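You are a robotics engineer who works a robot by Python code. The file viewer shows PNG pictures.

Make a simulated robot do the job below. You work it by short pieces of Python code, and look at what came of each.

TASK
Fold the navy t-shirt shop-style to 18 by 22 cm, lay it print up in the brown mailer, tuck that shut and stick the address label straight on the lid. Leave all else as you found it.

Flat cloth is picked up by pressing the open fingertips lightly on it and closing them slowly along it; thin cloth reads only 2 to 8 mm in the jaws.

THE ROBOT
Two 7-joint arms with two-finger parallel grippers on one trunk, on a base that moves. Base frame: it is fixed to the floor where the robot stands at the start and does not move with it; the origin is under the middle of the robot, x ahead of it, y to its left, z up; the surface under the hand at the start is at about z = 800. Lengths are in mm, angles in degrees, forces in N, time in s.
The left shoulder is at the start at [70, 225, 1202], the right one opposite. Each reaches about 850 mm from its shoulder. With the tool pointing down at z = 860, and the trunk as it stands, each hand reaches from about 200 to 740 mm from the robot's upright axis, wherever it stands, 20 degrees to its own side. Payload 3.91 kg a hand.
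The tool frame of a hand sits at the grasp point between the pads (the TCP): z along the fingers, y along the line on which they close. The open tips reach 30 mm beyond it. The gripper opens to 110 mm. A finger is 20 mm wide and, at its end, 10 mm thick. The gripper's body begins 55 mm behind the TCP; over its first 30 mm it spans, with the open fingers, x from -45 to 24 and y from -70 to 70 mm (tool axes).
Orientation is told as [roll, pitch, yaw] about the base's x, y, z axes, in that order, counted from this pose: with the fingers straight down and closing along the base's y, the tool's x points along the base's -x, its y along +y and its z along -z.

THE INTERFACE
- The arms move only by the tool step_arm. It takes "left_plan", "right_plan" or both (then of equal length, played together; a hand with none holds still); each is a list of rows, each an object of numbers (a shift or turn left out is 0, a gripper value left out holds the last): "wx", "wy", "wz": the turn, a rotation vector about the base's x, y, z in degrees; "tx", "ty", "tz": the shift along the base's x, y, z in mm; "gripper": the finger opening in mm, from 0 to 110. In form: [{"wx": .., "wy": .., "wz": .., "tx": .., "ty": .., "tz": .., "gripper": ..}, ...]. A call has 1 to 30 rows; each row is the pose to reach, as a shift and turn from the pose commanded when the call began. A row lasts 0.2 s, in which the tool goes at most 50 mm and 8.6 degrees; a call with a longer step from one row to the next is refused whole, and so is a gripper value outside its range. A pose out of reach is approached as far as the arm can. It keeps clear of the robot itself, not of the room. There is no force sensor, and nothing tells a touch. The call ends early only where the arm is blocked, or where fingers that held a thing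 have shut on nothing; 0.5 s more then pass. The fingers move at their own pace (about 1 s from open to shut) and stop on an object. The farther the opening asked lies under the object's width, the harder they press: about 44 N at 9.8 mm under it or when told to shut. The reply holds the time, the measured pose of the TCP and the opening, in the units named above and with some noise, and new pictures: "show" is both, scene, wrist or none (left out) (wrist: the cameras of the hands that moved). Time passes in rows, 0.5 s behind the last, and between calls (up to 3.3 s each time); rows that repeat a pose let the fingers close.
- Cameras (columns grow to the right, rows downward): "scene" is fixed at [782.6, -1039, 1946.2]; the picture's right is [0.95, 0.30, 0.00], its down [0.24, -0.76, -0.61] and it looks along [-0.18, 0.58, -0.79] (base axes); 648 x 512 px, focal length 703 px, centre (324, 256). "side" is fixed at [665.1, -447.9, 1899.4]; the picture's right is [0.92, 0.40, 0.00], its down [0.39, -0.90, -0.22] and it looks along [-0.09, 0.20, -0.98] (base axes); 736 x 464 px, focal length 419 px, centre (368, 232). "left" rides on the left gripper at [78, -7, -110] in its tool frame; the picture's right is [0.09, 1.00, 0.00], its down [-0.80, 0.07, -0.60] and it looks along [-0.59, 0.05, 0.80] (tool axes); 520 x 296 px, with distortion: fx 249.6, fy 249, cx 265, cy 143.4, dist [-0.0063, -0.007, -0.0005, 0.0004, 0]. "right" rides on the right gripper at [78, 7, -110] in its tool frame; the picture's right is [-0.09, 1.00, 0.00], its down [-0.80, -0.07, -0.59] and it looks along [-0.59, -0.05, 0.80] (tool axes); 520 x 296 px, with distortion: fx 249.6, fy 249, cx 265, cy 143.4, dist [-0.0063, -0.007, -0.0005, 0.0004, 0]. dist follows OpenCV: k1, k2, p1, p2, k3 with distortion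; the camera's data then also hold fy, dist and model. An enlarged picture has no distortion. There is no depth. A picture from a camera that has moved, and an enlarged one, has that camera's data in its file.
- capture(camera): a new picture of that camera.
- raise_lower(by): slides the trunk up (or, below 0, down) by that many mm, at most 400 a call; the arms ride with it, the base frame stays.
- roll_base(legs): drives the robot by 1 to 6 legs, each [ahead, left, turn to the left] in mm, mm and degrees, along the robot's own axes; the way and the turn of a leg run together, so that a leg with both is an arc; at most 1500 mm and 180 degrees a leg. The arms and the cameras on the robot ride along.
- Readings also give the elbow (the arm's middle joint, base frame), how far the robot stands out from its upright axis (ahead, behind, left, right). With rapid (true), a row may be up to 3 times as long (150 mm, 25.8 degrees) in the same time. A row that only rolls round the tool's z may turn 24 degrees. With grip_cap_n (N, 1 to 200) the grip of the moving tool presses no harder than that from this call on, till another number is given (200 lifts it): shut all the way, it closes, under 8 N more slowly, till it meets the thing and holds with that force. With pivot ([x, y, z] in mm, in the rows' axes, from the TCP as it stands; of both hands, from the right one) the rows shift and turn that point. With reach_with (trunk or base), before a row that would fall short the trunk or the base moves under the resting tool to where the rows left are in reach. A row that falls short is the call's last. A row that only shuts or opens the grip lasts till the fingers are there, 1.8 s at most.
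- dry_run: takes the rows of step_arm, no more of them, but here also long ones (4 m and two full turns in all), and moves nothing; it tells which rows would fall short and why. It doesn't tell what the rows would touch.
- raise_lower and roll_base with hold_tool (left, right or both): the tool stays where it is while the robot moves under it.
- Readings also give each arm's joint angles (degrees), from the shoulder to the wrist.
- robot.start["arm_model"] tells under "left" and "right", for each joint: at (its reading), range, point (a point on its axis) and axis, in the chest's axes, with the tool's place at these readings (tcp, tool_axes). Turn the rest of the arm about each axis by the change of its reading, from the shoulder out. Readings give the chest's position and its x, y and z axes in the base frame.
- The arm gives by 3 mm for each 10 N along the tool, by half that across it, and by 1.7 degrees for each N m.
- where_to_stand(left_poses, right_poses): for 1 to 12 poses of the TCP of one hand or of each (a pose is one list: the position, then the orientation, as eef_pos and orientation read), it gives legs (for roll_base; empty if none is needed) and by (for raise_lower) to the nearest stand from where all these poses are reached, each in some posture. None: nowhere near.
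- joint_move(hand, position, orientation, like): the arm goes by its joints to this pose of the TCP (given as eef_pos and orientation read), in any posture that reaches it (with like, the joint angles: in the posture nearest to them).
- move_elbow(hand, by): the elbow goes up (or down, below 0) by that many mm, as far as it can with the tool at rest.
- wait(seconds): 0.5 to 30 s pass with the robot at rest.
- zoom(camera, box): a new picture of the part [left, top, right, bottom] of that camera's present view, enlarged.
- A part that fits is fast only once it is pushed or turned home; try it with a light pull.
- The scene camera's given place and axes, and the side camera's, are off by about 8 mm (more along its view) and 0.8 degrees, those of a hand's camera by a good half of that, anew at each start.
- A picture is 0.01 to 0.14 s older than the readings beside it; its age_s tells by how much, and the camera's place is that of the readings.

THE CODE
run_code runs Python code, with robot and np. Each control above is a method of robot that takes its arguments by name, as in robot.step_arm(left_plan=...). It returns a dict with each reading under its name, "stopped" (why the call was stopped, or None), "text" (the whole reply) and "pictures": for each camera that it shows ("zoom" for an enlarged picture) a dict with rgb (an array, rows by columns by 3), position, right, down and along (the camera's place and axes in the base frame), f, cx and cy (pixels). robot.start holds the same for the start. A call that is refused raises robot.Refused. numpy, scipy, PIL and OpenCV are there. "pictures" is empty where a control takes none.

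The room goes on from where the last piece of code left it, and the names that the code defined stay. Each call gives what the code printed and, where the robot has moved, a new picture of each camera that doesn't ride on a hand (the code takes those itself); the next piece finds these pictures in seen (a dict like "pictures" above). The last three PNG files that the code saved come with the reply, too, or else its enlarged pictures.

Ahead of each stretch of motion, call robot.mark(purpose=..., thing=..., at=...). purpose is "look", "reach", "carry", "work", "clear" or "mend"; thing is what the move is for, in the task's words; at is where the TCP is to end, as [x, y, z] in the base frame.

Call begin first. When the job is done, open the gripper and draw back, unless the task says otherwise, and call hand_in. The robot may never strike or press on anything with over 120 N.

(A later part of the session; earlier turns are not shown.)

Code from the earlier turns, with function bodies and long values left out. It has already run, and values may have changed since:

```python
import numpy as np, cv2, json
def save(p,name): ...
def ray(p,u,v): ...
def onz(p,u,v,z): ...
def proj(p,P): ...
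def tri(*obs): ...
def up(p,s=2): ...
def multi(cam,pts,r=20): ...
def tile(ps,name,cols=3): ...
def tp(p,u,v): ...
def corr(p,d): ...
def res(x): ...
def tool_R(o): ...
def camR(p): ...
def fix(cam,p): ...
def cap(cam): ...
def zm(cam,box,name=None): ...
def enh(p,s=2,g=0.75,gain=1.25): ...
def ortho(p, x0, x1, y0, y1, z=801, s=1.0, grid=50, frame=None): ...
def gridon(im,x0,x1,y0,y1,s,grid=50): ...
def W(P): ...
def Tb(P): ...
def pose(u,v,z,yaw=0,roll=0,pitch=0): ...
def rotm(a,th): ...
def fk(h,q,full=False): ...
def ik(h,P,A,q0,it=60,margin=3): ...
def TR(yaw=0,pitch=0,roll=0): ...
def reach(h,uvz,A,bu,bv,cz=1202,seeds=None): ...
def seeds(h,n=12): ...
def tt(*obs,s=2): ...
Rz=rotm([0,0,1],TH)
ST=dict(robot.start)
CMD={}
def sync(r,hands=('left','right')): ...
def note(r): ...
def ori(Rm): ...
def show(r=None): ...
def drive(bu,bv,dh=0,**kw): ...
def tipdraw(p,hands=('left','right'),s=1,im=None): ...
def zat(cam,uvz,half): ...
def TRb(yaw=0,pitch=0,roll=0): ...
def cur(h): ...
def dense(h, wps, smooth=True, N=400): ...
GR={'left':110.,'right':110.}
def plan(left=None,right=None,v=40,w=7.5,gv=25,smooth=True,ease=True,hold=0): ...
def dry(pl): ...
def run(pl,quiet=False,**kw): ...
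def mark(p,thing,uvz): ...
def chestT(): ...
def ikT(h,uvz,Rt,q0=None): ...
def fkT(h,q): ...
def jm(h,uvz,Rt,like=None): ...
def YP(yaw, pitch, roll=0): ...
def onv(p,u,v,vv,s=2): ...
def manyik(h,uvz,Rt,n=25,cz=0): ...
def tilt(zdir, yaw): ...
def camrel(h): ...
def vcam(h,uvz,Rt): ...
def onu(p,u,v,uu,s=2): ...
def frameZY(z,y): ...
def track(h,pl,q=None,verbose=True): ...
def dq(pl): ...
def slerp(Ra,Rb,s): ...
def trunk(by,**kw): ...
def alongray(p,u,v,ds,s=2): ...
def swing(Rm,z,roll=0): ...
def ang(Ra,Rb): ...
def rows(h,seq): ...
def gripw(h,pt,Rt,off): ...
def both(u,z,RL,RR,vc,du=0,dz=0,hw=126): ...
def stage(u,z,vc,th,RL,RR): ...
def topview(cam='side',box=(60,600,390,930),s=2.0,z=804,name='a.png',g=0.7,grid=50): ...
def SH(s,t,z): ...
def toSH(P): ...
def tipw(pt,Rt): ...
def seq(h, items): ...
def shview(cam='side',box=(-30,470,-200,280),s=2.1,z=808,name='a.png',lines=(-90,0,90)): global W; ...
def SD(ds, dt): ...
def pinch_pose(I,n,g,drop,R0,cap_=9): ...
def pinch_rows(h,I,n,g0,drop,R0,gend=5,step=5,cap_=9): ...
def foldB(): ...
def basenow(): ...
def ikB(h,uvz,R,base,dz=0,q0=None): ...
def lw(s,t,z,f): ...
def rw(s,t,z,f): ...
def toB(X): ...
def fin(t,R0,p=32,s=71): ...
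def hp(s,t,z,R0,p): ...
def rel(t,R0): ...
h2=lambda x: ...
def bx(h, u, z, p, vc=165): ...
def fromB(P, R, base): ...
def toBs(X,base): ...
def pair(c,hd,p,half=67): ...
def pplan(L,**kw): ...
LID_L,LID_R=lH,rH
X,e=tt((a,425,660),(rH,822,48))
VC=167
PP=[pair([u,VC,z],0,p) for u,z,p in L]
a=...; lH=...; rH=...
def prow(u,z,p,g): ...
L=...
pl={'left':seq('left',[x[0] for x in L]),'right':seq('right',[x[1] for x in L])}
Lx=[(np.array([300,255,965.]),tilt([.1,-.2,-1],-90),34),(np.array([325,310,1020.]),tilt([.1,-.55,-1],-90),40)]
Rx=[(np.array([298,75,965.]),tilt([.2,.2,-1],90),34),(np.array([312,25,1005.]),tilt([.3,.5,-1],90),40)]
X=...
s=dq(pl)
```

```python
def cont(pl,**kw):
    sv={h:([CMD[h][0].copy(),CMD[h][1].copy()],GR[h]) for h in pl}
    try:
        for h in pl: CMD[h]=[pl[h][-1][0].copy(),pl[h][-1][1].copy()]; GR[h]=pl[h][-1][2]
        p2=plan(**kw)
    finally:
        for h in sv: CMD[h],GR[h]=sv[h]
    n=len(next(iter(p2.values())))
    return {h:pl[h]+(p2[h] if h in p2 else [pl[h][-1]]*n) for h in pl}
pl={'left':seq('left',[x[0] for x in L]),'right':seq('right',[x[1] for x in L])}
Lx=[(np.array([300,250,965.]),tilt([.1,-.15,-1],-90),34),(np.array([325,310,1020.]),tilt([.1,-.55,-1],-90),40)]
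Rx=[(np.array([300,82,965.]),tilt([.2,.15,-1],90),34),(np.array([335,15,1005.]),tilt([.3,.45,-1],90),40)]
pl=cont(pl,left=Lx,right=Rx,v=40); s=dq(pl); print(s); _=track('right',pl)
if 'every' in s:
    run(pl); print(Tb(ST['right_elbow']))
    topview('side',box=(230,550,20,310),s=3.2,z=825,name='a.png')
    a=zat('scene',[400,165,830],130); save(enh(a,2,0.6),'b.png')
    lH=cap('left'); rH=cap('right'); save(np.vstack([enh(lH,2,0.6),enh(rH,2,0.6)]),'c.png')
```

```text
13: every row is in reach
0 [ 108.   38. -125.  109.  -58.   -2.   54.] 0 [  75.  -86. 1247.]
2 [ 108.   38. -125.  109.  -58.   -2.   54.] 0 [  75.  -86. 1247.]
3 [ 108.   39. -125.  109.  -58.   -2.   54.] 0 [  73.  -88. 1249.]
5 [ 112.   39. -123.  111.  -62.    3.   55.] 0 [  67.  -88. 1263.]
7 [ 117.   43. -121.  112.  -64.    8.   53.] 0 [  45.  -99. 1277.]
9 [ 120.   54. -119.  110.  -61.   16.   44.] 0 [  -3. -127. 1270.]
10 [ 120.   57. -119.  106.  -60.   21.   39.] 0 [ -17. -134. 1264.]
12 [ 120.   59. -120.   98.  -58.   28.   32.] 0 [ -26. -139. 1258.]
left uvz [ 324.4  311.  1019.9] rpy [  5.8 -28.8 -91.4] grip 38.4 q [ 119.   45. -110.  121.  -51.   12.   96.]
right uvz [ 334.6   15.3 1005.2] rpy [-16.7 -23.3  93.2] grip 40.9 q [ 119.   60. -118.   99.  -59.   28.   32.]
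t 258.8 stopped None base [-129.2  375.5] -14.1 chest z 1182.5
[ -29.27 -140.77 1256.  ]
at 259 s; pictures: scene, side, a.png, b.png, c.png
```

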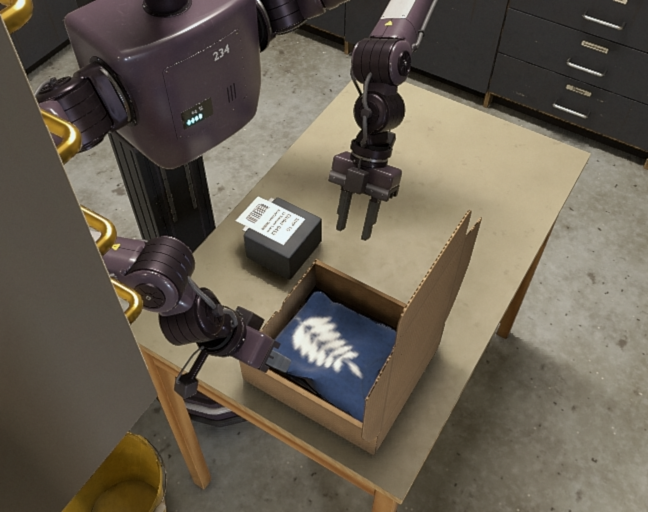

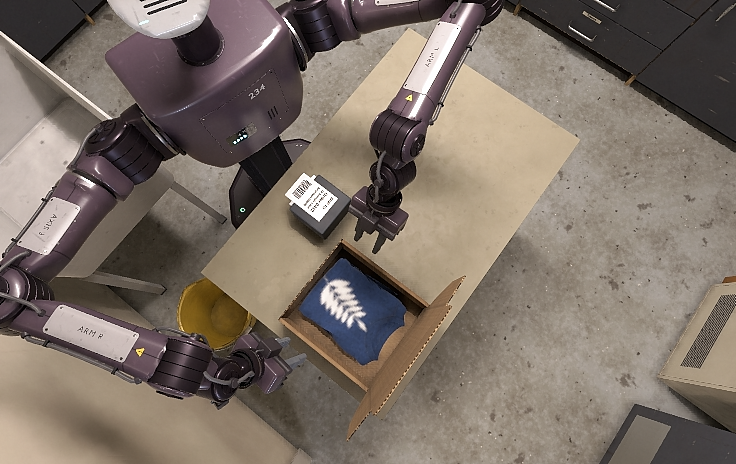

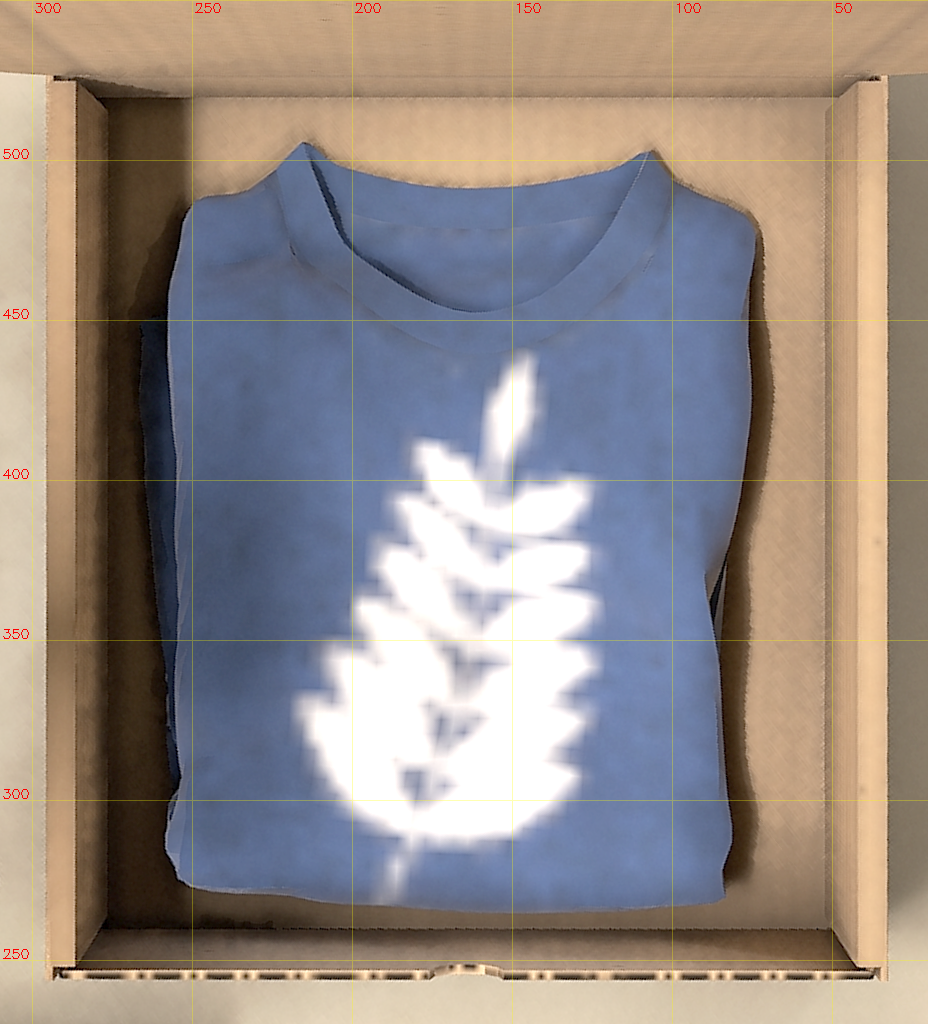

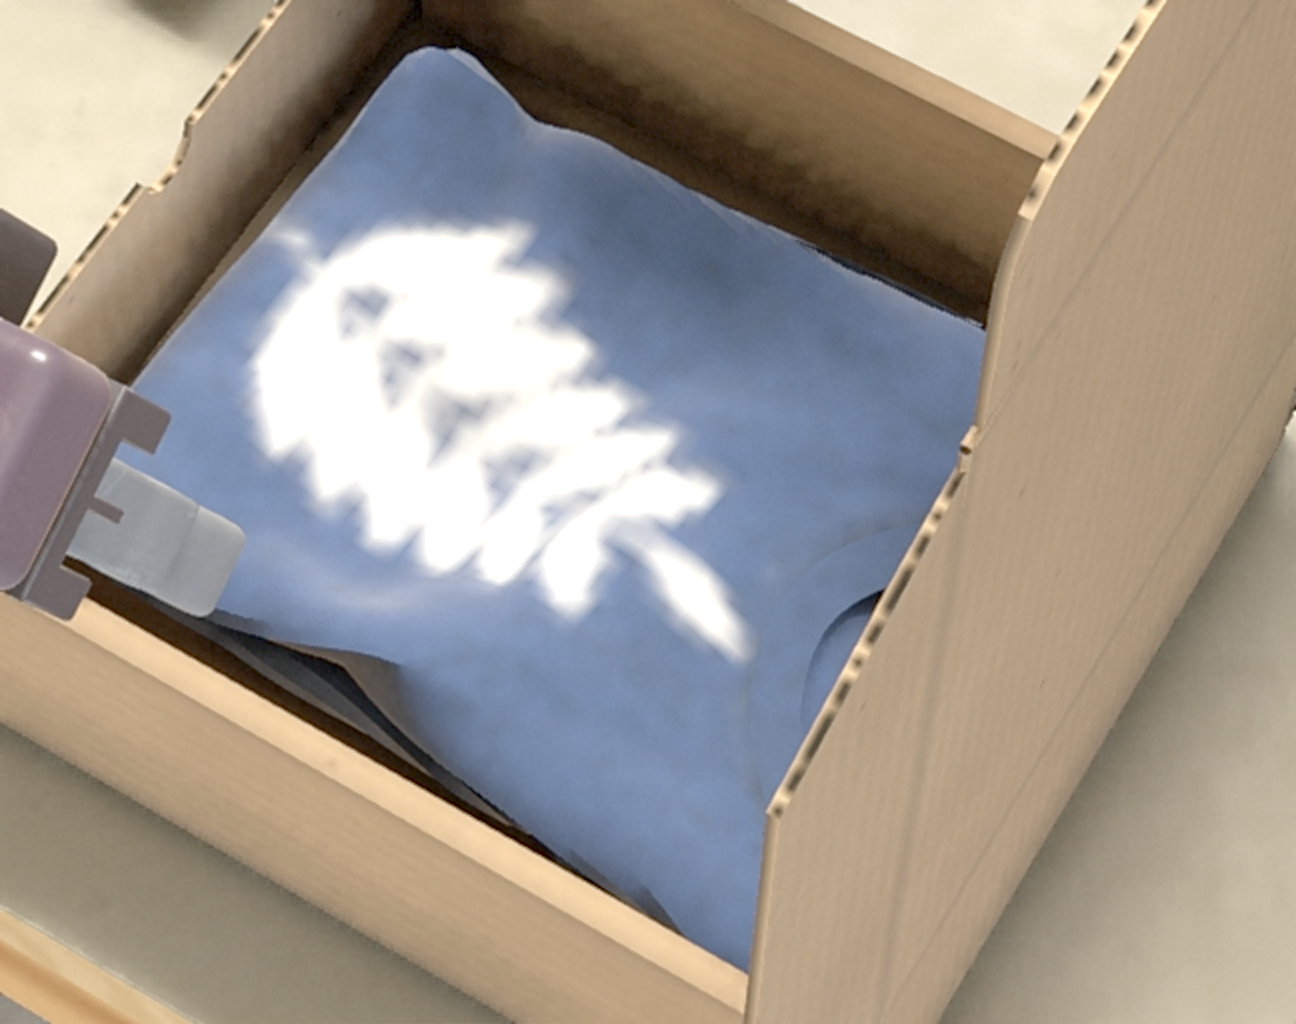

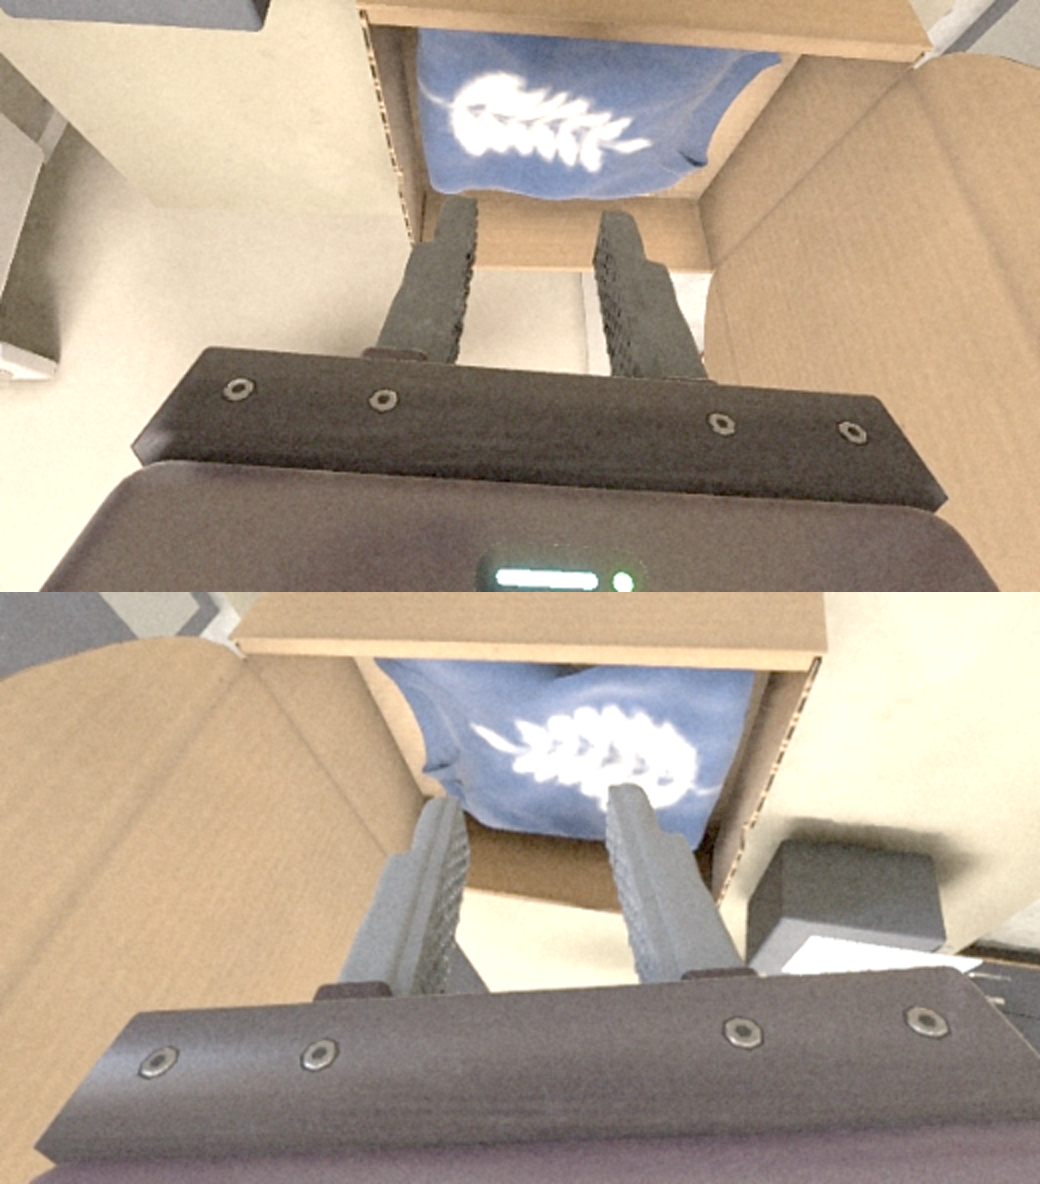

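```python
RLv,RRv=TR(-90),TR(90)
def tp(u,v,z,R,g=None): return (tipw([u,v,z],R),R,g)
pl=plan(left=[tp(262,250,945,slerp(cur('left')[1],RLv,.8),40),tp(240,228,895,RLv,40),tp(239.5,228,860,RLv,40)],right=[tp(264,78,940,slerp(cur('right')[1],RRv,.8),40),tp(240,104,895,RRv,40),tp(239.5,104,860,RRv,40)],v=32)
pl=cont(pl,left=[tp(239.5,228,810,RLv)],right=[tp(239.5,104,810,RRv)],v=18)
pl=cont(pl,left=[tp(266,228,810,RLv)],right=[tp(262,104,810,RRv)],v=8)
s=dq(pl); print(s)
if 'every' in s:
    mark('mend','navy t-shirt: push the fold back to 22 cm',tp(266,228,810,RLv)[0]); run(pl)
    topview('side',box=(230,550,20,310),s=3.2,z=825,name='a.png')
    a=zat('scene',[400,165,830],130); save(enh(a,2,0.6),'b.png')
    lH=cap('left'); rH=cap('right'); save(np.vstack([enh(lH,2,0.6),enh(rH,2,0.6)]),'c.png')
```

```text
18: every row is in reach
left uvz [265.9 228.5 839.7] rpy [ -0.2   0.1 -89.9] grip 41.2 q [ 104.   -1. -121.   93.  -58.   13.  108.]
right uvz [261.9 104.1 840.4] rpy [-0.1 -0.2 90. ] grip 40.9 q [ 107.   36. -126.  108.  -61.    5.   55.]
t 262.9 stopped None base [-129.2  375.5] -14.1 chest z 1182.0
at 263 s; pictures: scene, side, a.png, b.png, c.png
```

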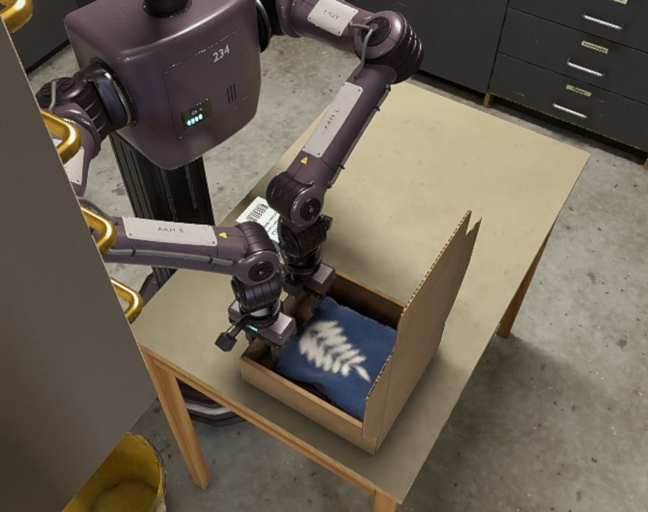

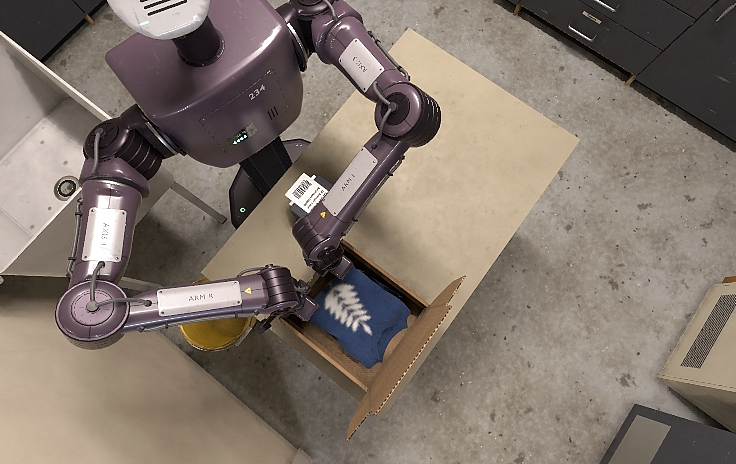

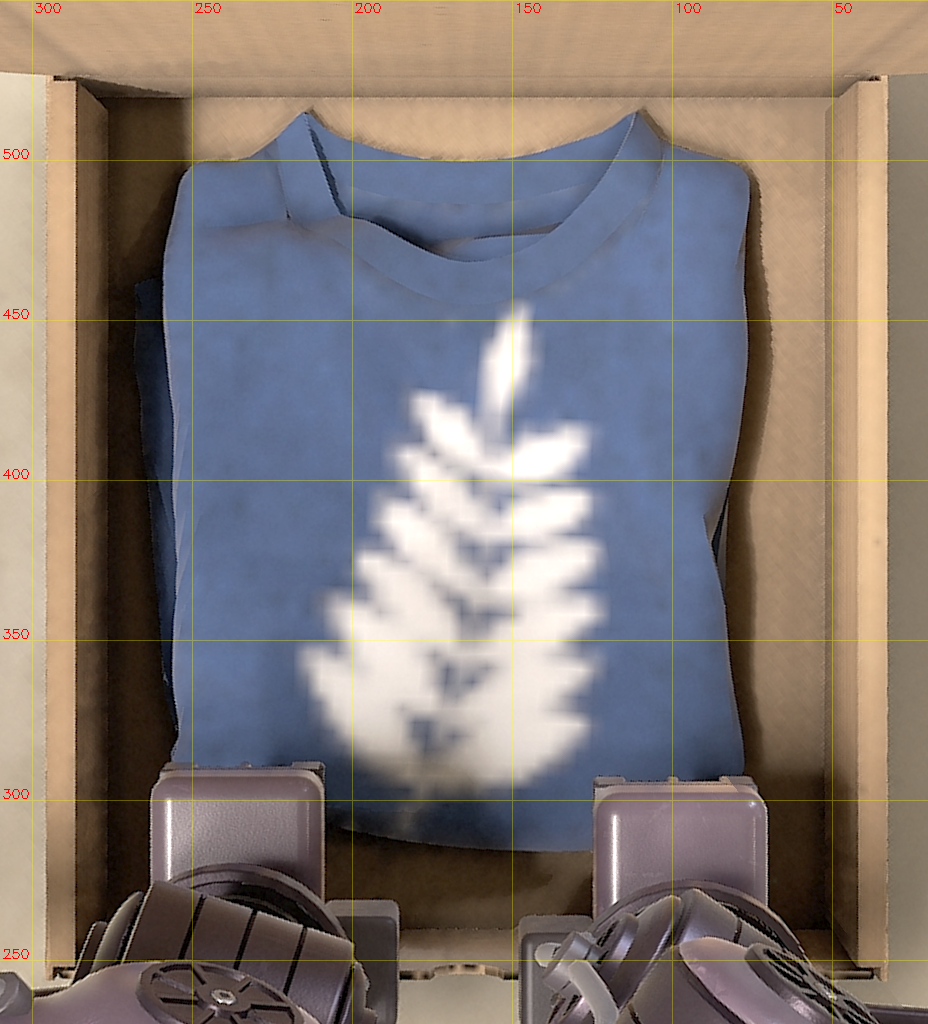

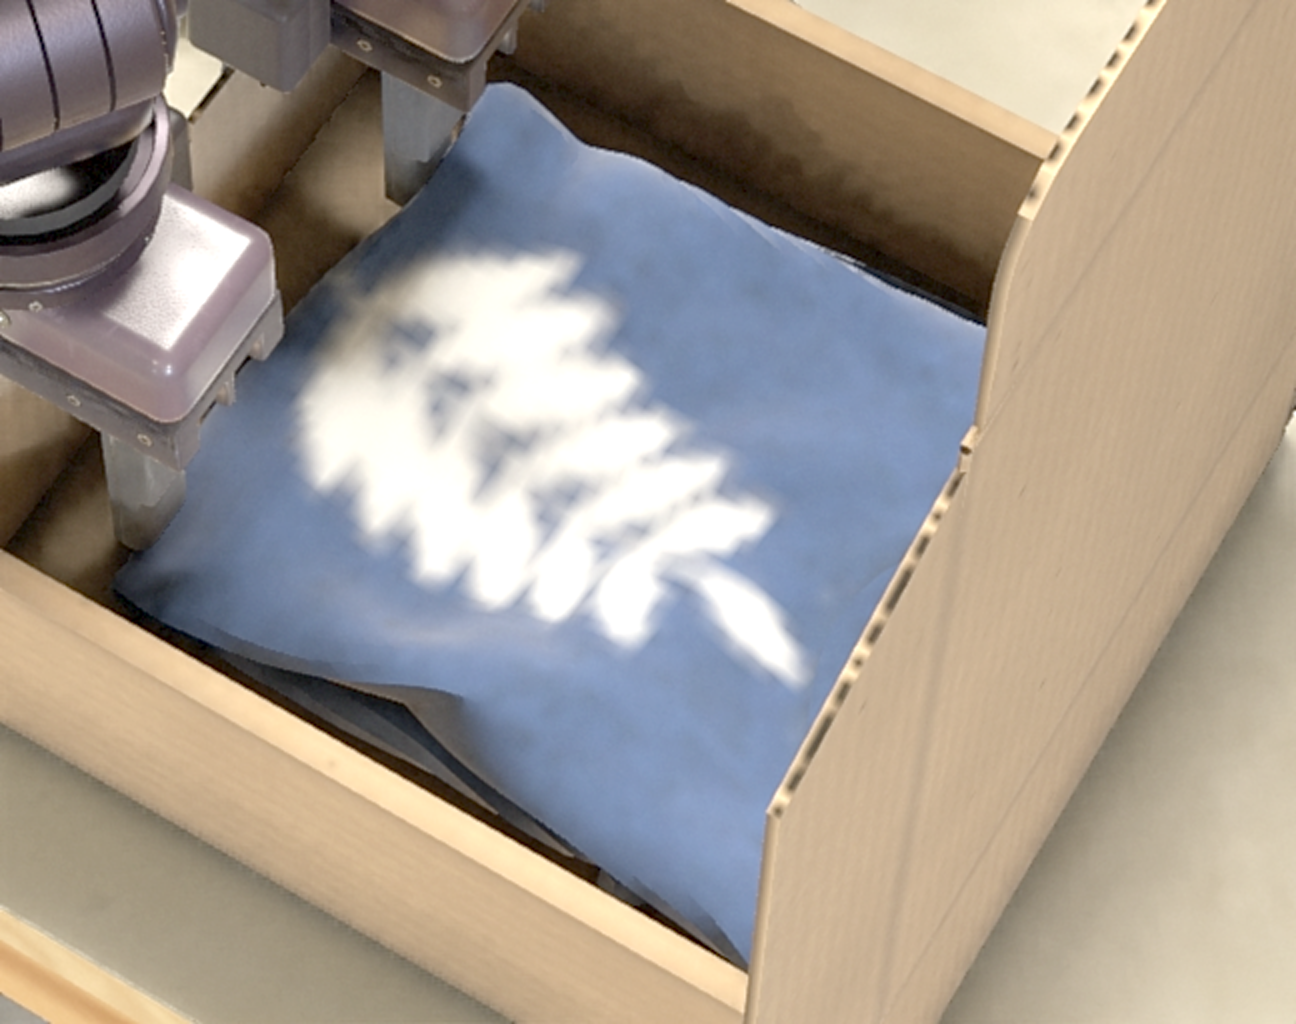

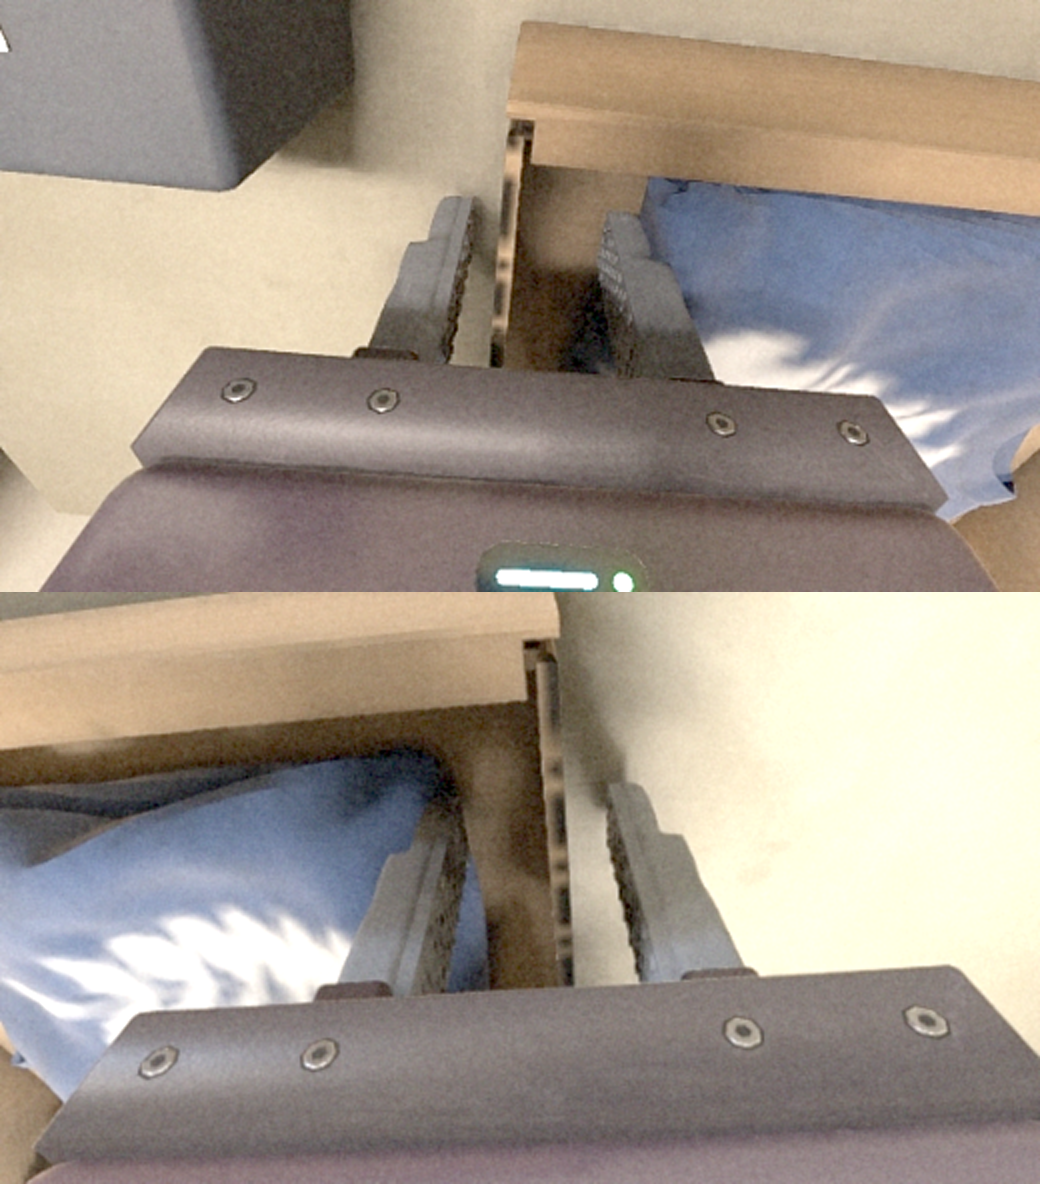

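```python
pl={'left':seq('left',[tp(268,228,810,RLv,44),tp(270,228,810,RLv,48),tp(271.5,228,810,RLv,51),(None,),tp(268,228,812,RLv,46),tp(264,228,828,RLv,42),tp(262,228,858,RLv,42),tp(262,230,895,RLv,42)]),
    'right':seq('right',[tp(264.5,104,810,RRv,44),tp(267,104,810,RRv,48),tp(269,104,810,RRv,51),(None,),tp(265.5,104,812,RRv,46),tp(262,104,828,RRv,42),tp(260,104,858,RRv,42),tp(260,102,895,RRv,42)])}
Lx=[(np.array([280,252,970.]),tilt([.1,-.15,-1],-90),40),(np.array([325,310,1030.]),tilt([.1,-.55,-1],-90),40)]
Rx=[(np.array([282,80,968.]),tilt([.2,.15,-1],90),40),(np.array([335,10,1015.]),tilt([.3,.45,-1],90),40)]
pl=cont(pl,left=Lx,right=Rx,v=40); s=dq(pl); print(s)
if 'every' in s:
    run(pl)
    topview('side',box=(230,550,20,310),s=3.2,z=825,name='a.png')
    a=zat('scene',[400,165,830],130); save(enh(a,2,0.6),'b.png')
    lH=cap('left'); rH=cap('right'); save(np.vstack([enh(lH,2,0.6),enh(rH,2,0.6)]),'c.png')
```

```text
14: every row is in reach
left uvz [ 325.   310.7 1030.1] rpy [  5.6 -29.  -91.3] grip 42.1 q [ 121.   45. -110.  121.  -51.   13.   96.]
right uvz [ 334.8   10.2 1015.2] rpy [-16.6 -23.3  93.3] grip 41.9 q [ 121.   60. -118.   98.  -61.   29.   31.]
t 266.3 stopped None base [-129.2  375.5] -14.1 chest z 1182.0
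at 266 s; pictures: scene, side, a.png, b.png, c.png
```

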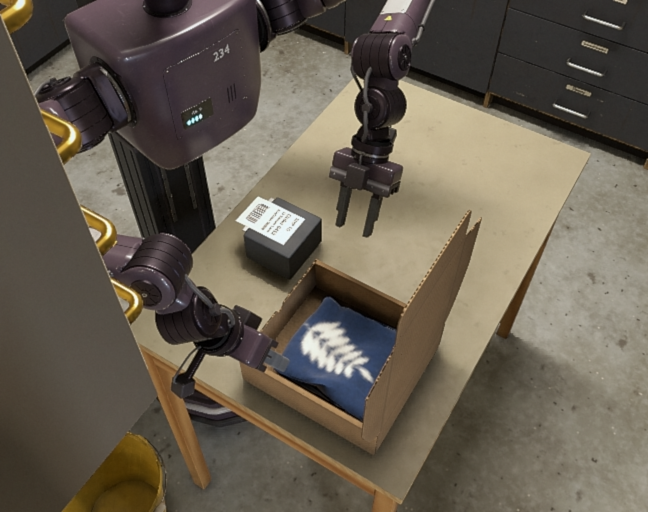

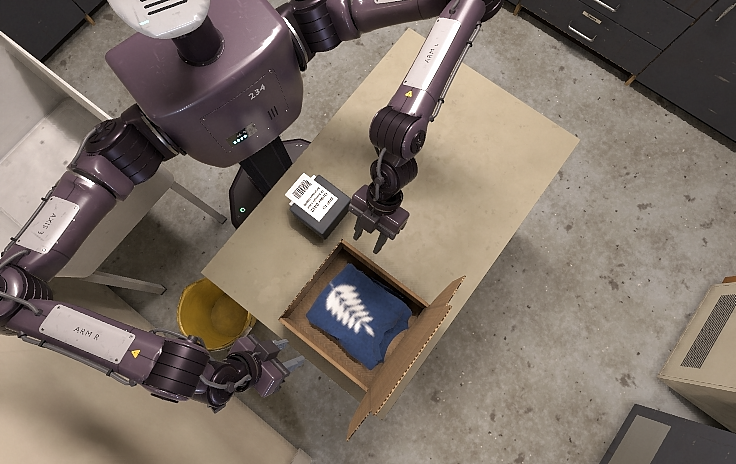

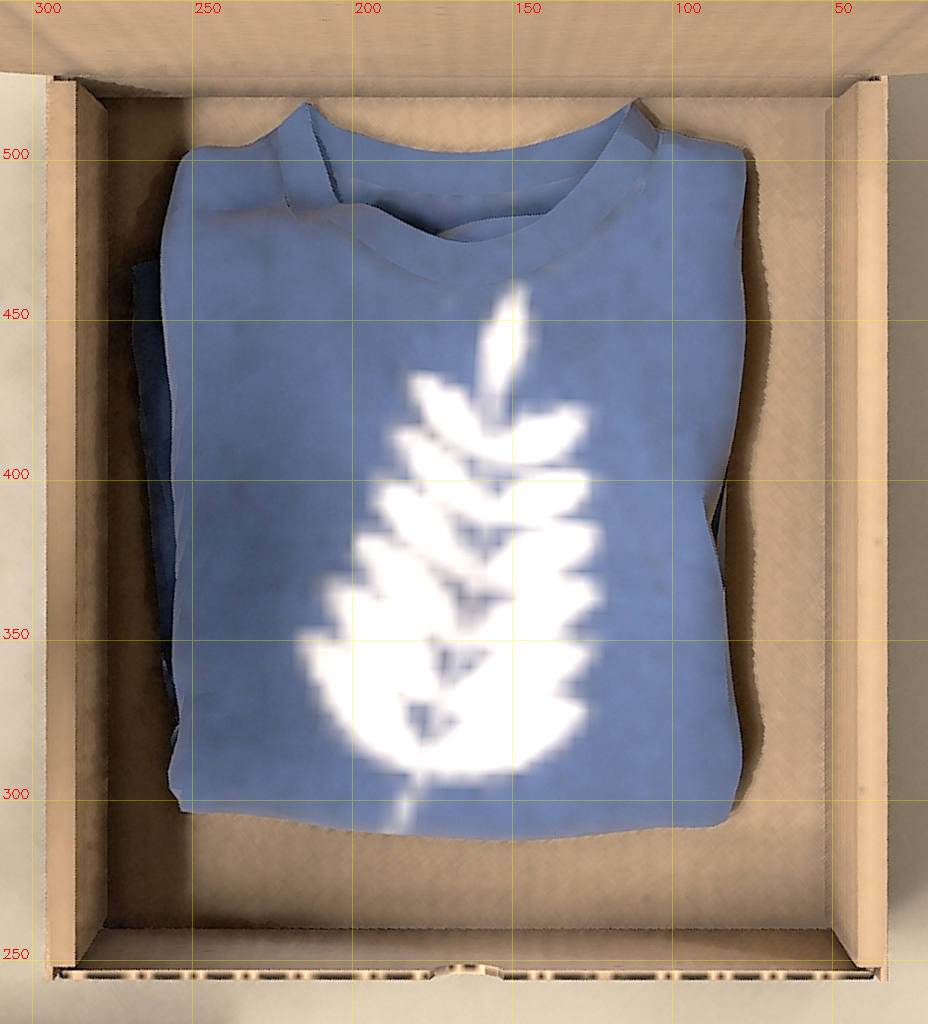

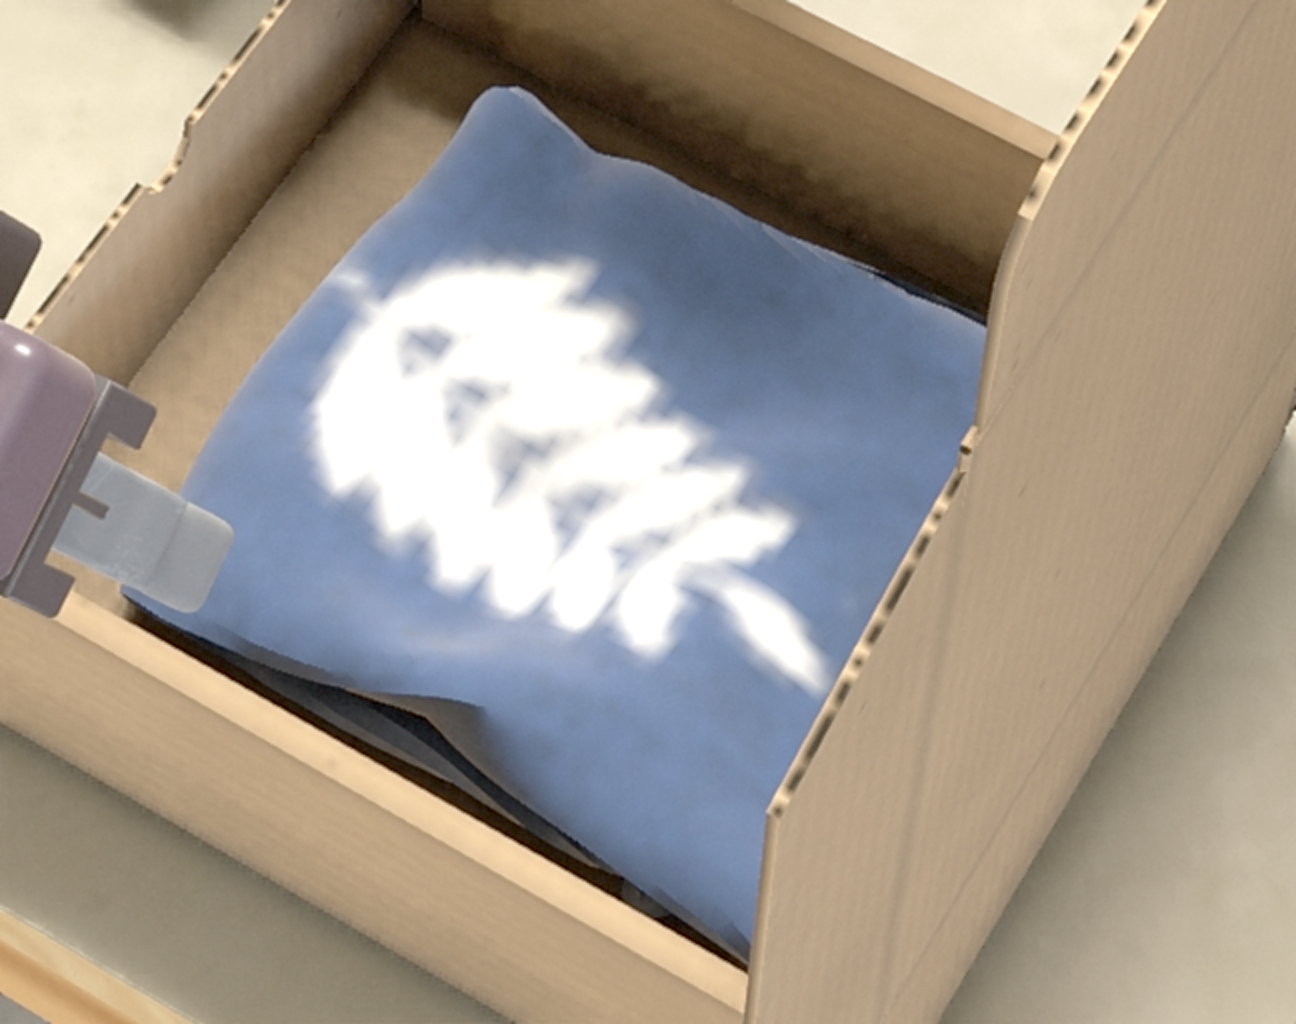

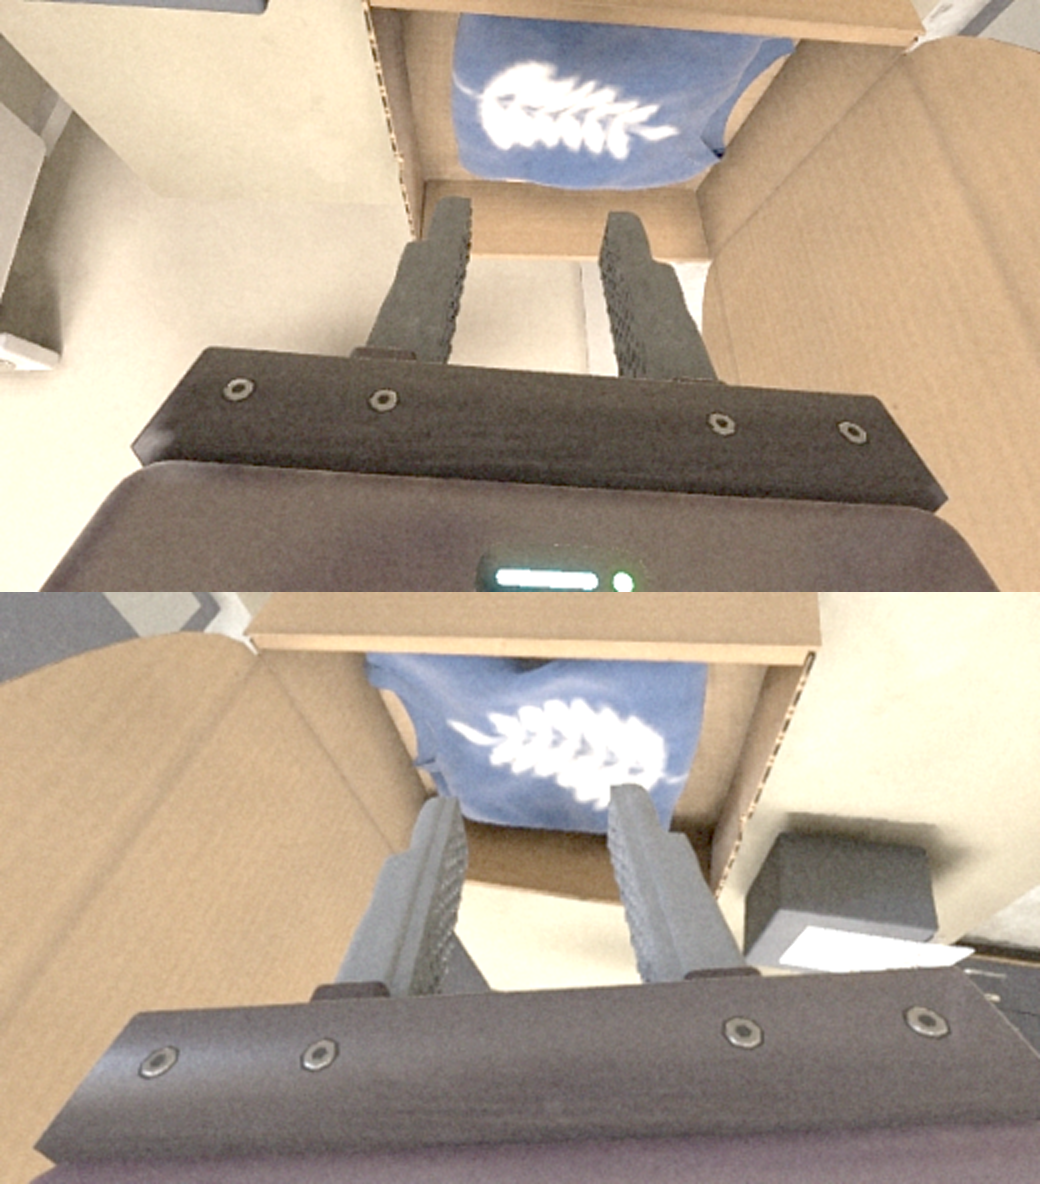

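```python
def planeview(p,O,ex,ey,nx,ny,s):
    xs=np.arange(0,nx,1/s); ys=np.arange(0,ny,1/s); G=np.array(O,float)+xs[None,:,None]*np.array(ex,float)+ys[:,None,None]*np.array(ey,float)
    q=proj(p,W(G.reshape(-1,3))).reshape(len(ys),len(xs),2).astype(np.float32)
    return cv2.remap(p['rgb'],q[...,0],q[...,1],cv2.INTER_CUBIC)
def lidmap(p,u,s=2.4):
    im=enh(planeview(p,[u,370,1240],[0,-1,0],[0,0,-1],410,400,s),1,0.7,1.1); im=np.ascontiguousarray(im)
    for v in range(-0,371,50): c=int((370-v)*s); cv2.line(im,(c,0),(c,im.shape[0]),(0,160,255),1); cv2.putText(im,str(v),(c+2,14),0,.5,(255,0,0))
    for z in range(850,1241,50): r=int((1240-z)*s); cv2.line(im,(0,r),(im.shape[1],r),(0,160,255),1); cv2.putText(im,str(z),(2,r-2),0,.5,(255,0,0))
    return im
sc=zm('scene',[340,195,500,445]); save(lidmap(sc,524.5),'a.png'); save(lidmap(LID_L,521.5),'b.png'); save(lidmap(LID_R,521.5),'c.png')
```

```text
at 266 s; pictures: a.png, b.png, c.png
```

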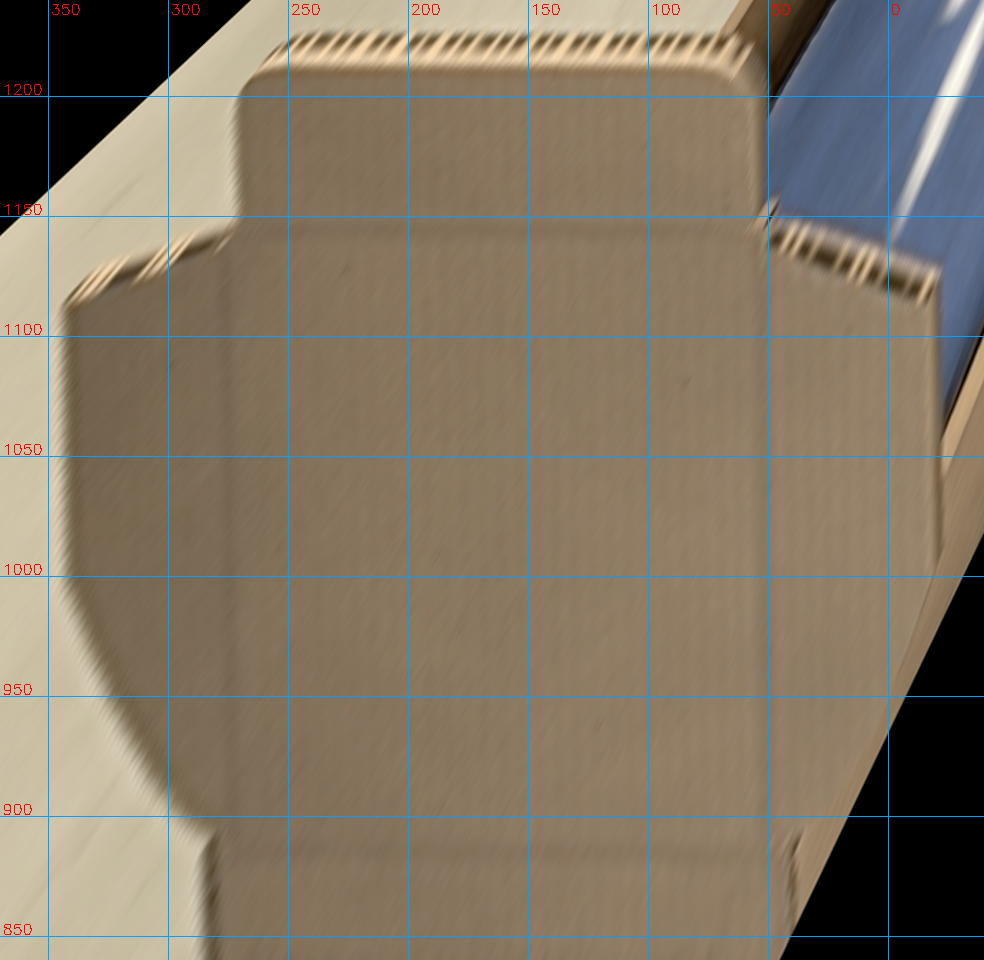

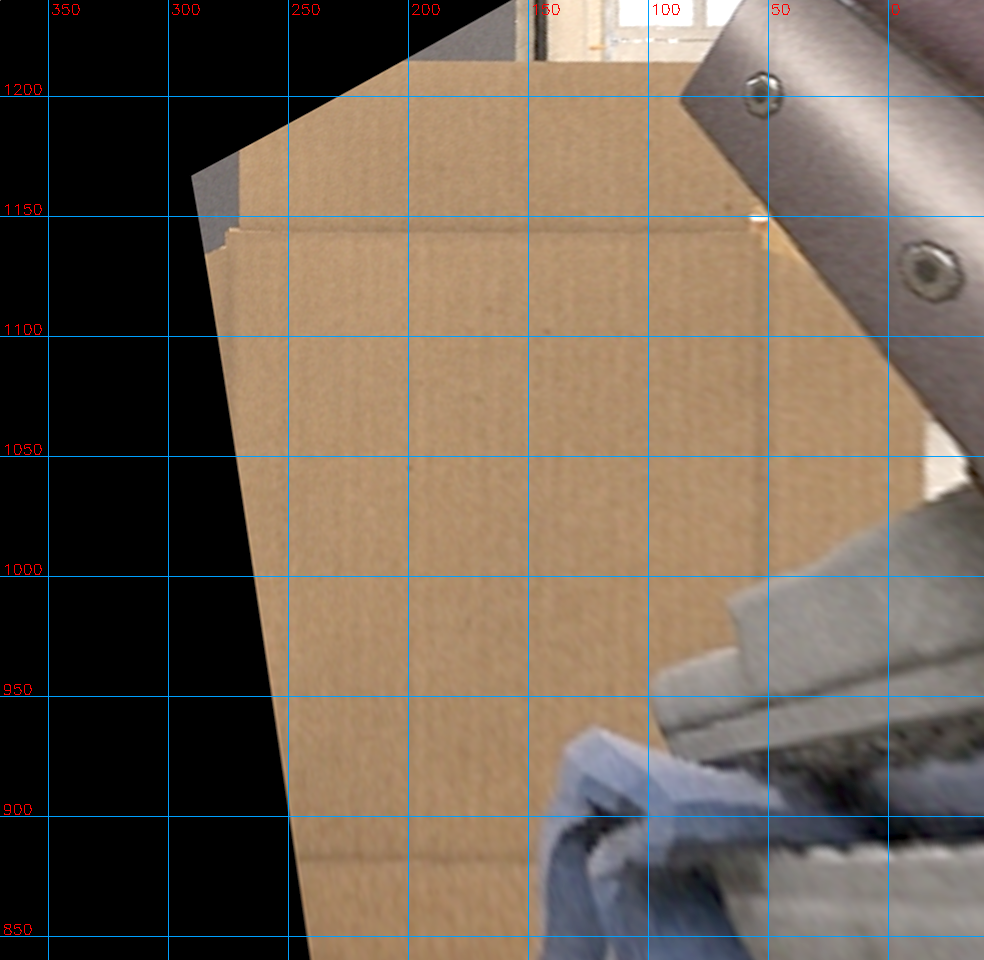

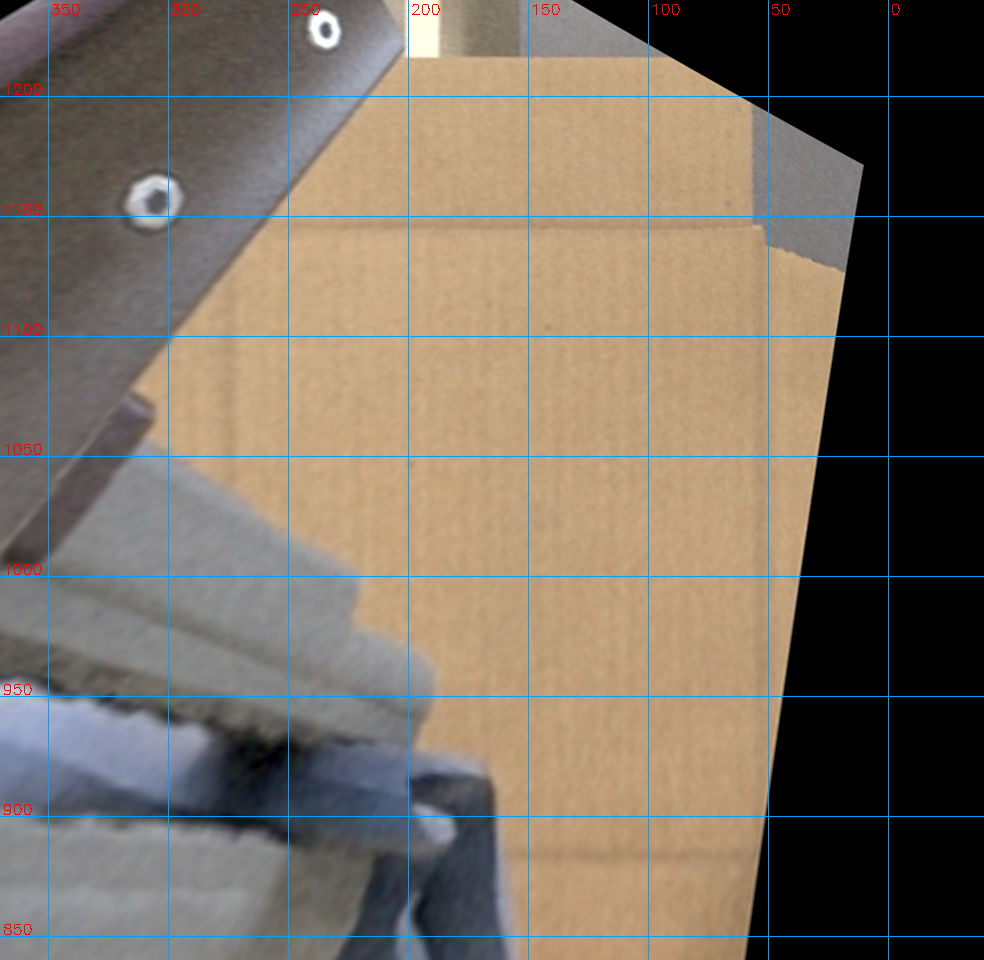

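```python
HG=np.array([522.8,164.5,882.5]); LL=262.; vh=np.array([0,1.,0])
def lidax(al): a=np.radians(al); return np.array([-np.cos(a),0,np.sin(a)]),np.array([-np.sin(a),0,-np.cos(a)])
def fr(z,x): z=z/np.linalg.norm(z); x=x-z*(x@z); x/=np.linalg.norm(x); return np.column_stack([x,np.cross(z,x),z])
def tuckp(al,ph,back=0,g=None,r=42,be=25,vt=90.5):
    l,n=lidax(al); p=np.radians(ph); b=np.radians(be); rh=np.cos(p)*l+np.sin(p)*n
    R=fr(-(np.sin(b)*rh+np.cos(b)*vh),-np.cos(b)*rh+np.sin(b)*vh); tip=HG+LL*l+r*rh+vt*vh-back*R[:,2]
    return (tipw(tip,R),R,g)
def dustp(sg,al,ph,back=0,g=None,flip=False,r=50,ell=203,be=40):
    l,n=lidax(al); p=np.radians(ph); b=np.radians(be); rh=np.cos(p)*sg*vh+np.sin(p)*n
    R=fr(-(np.cos(b)*l+np.sin(b)*rh),(-1 if flip else 1)*(-np.sin(b)*l+np.cos(b)*rh)); tip=HG+sg*109.5*vh+ell*l+r*rh-back*R[:,2]
    return (tipw(tip,R),R,g)
def chk(h,poses,q=None):
    for n,(P,R,_) in poses:
        q,e=ikT(h,P,R,q); pts=fkT(h,q)[2]; print(h,n,P.round(),q.round(),round(e),'el',pts[3].round(),'wr',pts[5].round())
    return q
q=chk('left',[((a_,p_),tuckp(a_,p_)) for a_,p_ in[(90,0),(68,25),(62,70),(62,105),(62,135)]])
chk('left',[(('flip',a_,p_),dustp(1,a_,p_,flip=True)) for a_,p_ in[(62,0),(62,50),(60,97),(42,97)]],q)
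chk('left',[(('norm',a_,p_),dustp(1,a_,p_)) for a_,p_ in[(62,0),(62,50),(60,97),(42,97)]]);
chk('right',[((a_,p_),dustp(-1,a_,p_)) for a_,p_ in[(62,0),(62,50),(60,97),(42,97),(35,95)]]);
```

```text
left (90, 0) [ 523.  282. 1199.] [ 111.   39. -101.   73.  -29.   47.   85.] 0 el [ 260.  691. 1265.] wr [ 522.  454. 1279.]
left (68, 25) [ 385.  282. 1163.] [ 114.   62. -106.  123.  -15.    1.   53.] 0 el [ 199.  789. 1241.] wr [ 326.  454. 1217.]
left (62, 70) [ 346.  282. 1106.] [  96.   63. -120.  131.   27.  -13.  -22.] 0 el [ 206.  790. 1188.] wr [ 266.  454. 1095.]
left (62, 105) [ 360.  282. 1077.] [  86.   54. -124.  118.   50.    4.  -59.] 0 el [ 233.  758. 1157.] wr [ 301.  454. 1022.]
left (62, 135) [ 384.  282. 1062.] [  82.   46. -125.  101.   61.   20.  -77.] 0 el [ 253.  724. 1140.] wr [360. 454. 985.]
left ('flip', 62, 0) [ 417.  343. 1082.] [ 145.   46. -143.  119.  -20.    8. -101.] 0 el [ 177.  746. 1350.] wr [ 348.  465. 1210.]
left ('flip', 62, 50) [ 370.  319. 1057.] [ 134.   29. -127.  134.  -48.  -45.  -27.] 0 el [ 223.  658. 1360.] wr [ 219.  397. 1142.]
left ('flip', 60, 97) [ 350.  266. 1044.] [ 139.  -20. -125.  113.  -81.  -15.   58.] 13 el [ 151.  416. 1383.] wr [ 179.  260. 1121.]
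left ('flip', 42, 97) [309. 266. 983.] [ 132.  -20. -128.  119.  -81.  -29.   66.] 89 el [ 173.  412. 1359.] wr [ 167.  296. 1075.]
left ('norm', 62, 0) [ 417.  343. 1082.] [ 122.   57. -113.  118.  -40.    4.   70.] 0 el [ 203.  774. 1271.] wr [ 348.  465. 1211.]
left ('norm', 62, 50) [ 370.  319. 1057.] [ 114.   40. -108.  134.  -60.  -50.  142.] 0 el [ 254.  697. 1275.] wr [ 219.  397. 1142.]
left ('norm', 60, 97) [ 350.  266. 1044.] [  69.   22.  -86.  119.    0. -112.   97.] 9 el [ 276.  604. 1079.] wr [ 176.  259. 1108.]
left ('norm', 42, 97) [309. 266. 983.] [  86.   15. -118.  118.    0. -112.  125.] 38 el [ 294.  567. 1152.] wr [ 140.  277. 1003.]
right (62, 0) [ 417.  -14. 1082.] [ 115.   51. -115.   72.  -50.   52.   17.] 0 el [  14. -122. 1261.] wr [ 348. -136. 1211.]
right (62, 50) [ 370.   10. 1057.] [ 97.  81. -99. 114. -24.   8.  66.] 0 el [-121. -161. 1187.] wr [ 219.  -68. 1142.]
right (60, 97) [ 350.   63. 1044.] [  91.   75. -101.  134.  -14.  -49.  106.] 0 el [ -86. -160. 1179.] wr [ 172.   78. 1109.]
right (42, 97) [309.  63. 983.] [  68.   67. -122.  129.   66.  -33.   51.] 0 el [ -64. -151. 1124.] wr [120.  78. 990.]
right (35, 95) [298.  61. 956.] [  62.   62. -125.  122.   78.  -22.   48.] 0 el [ -48. -142. 1099.] wr [109.  72. 939.]
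at 266 s; pictures: none, as the robot has not moved
```

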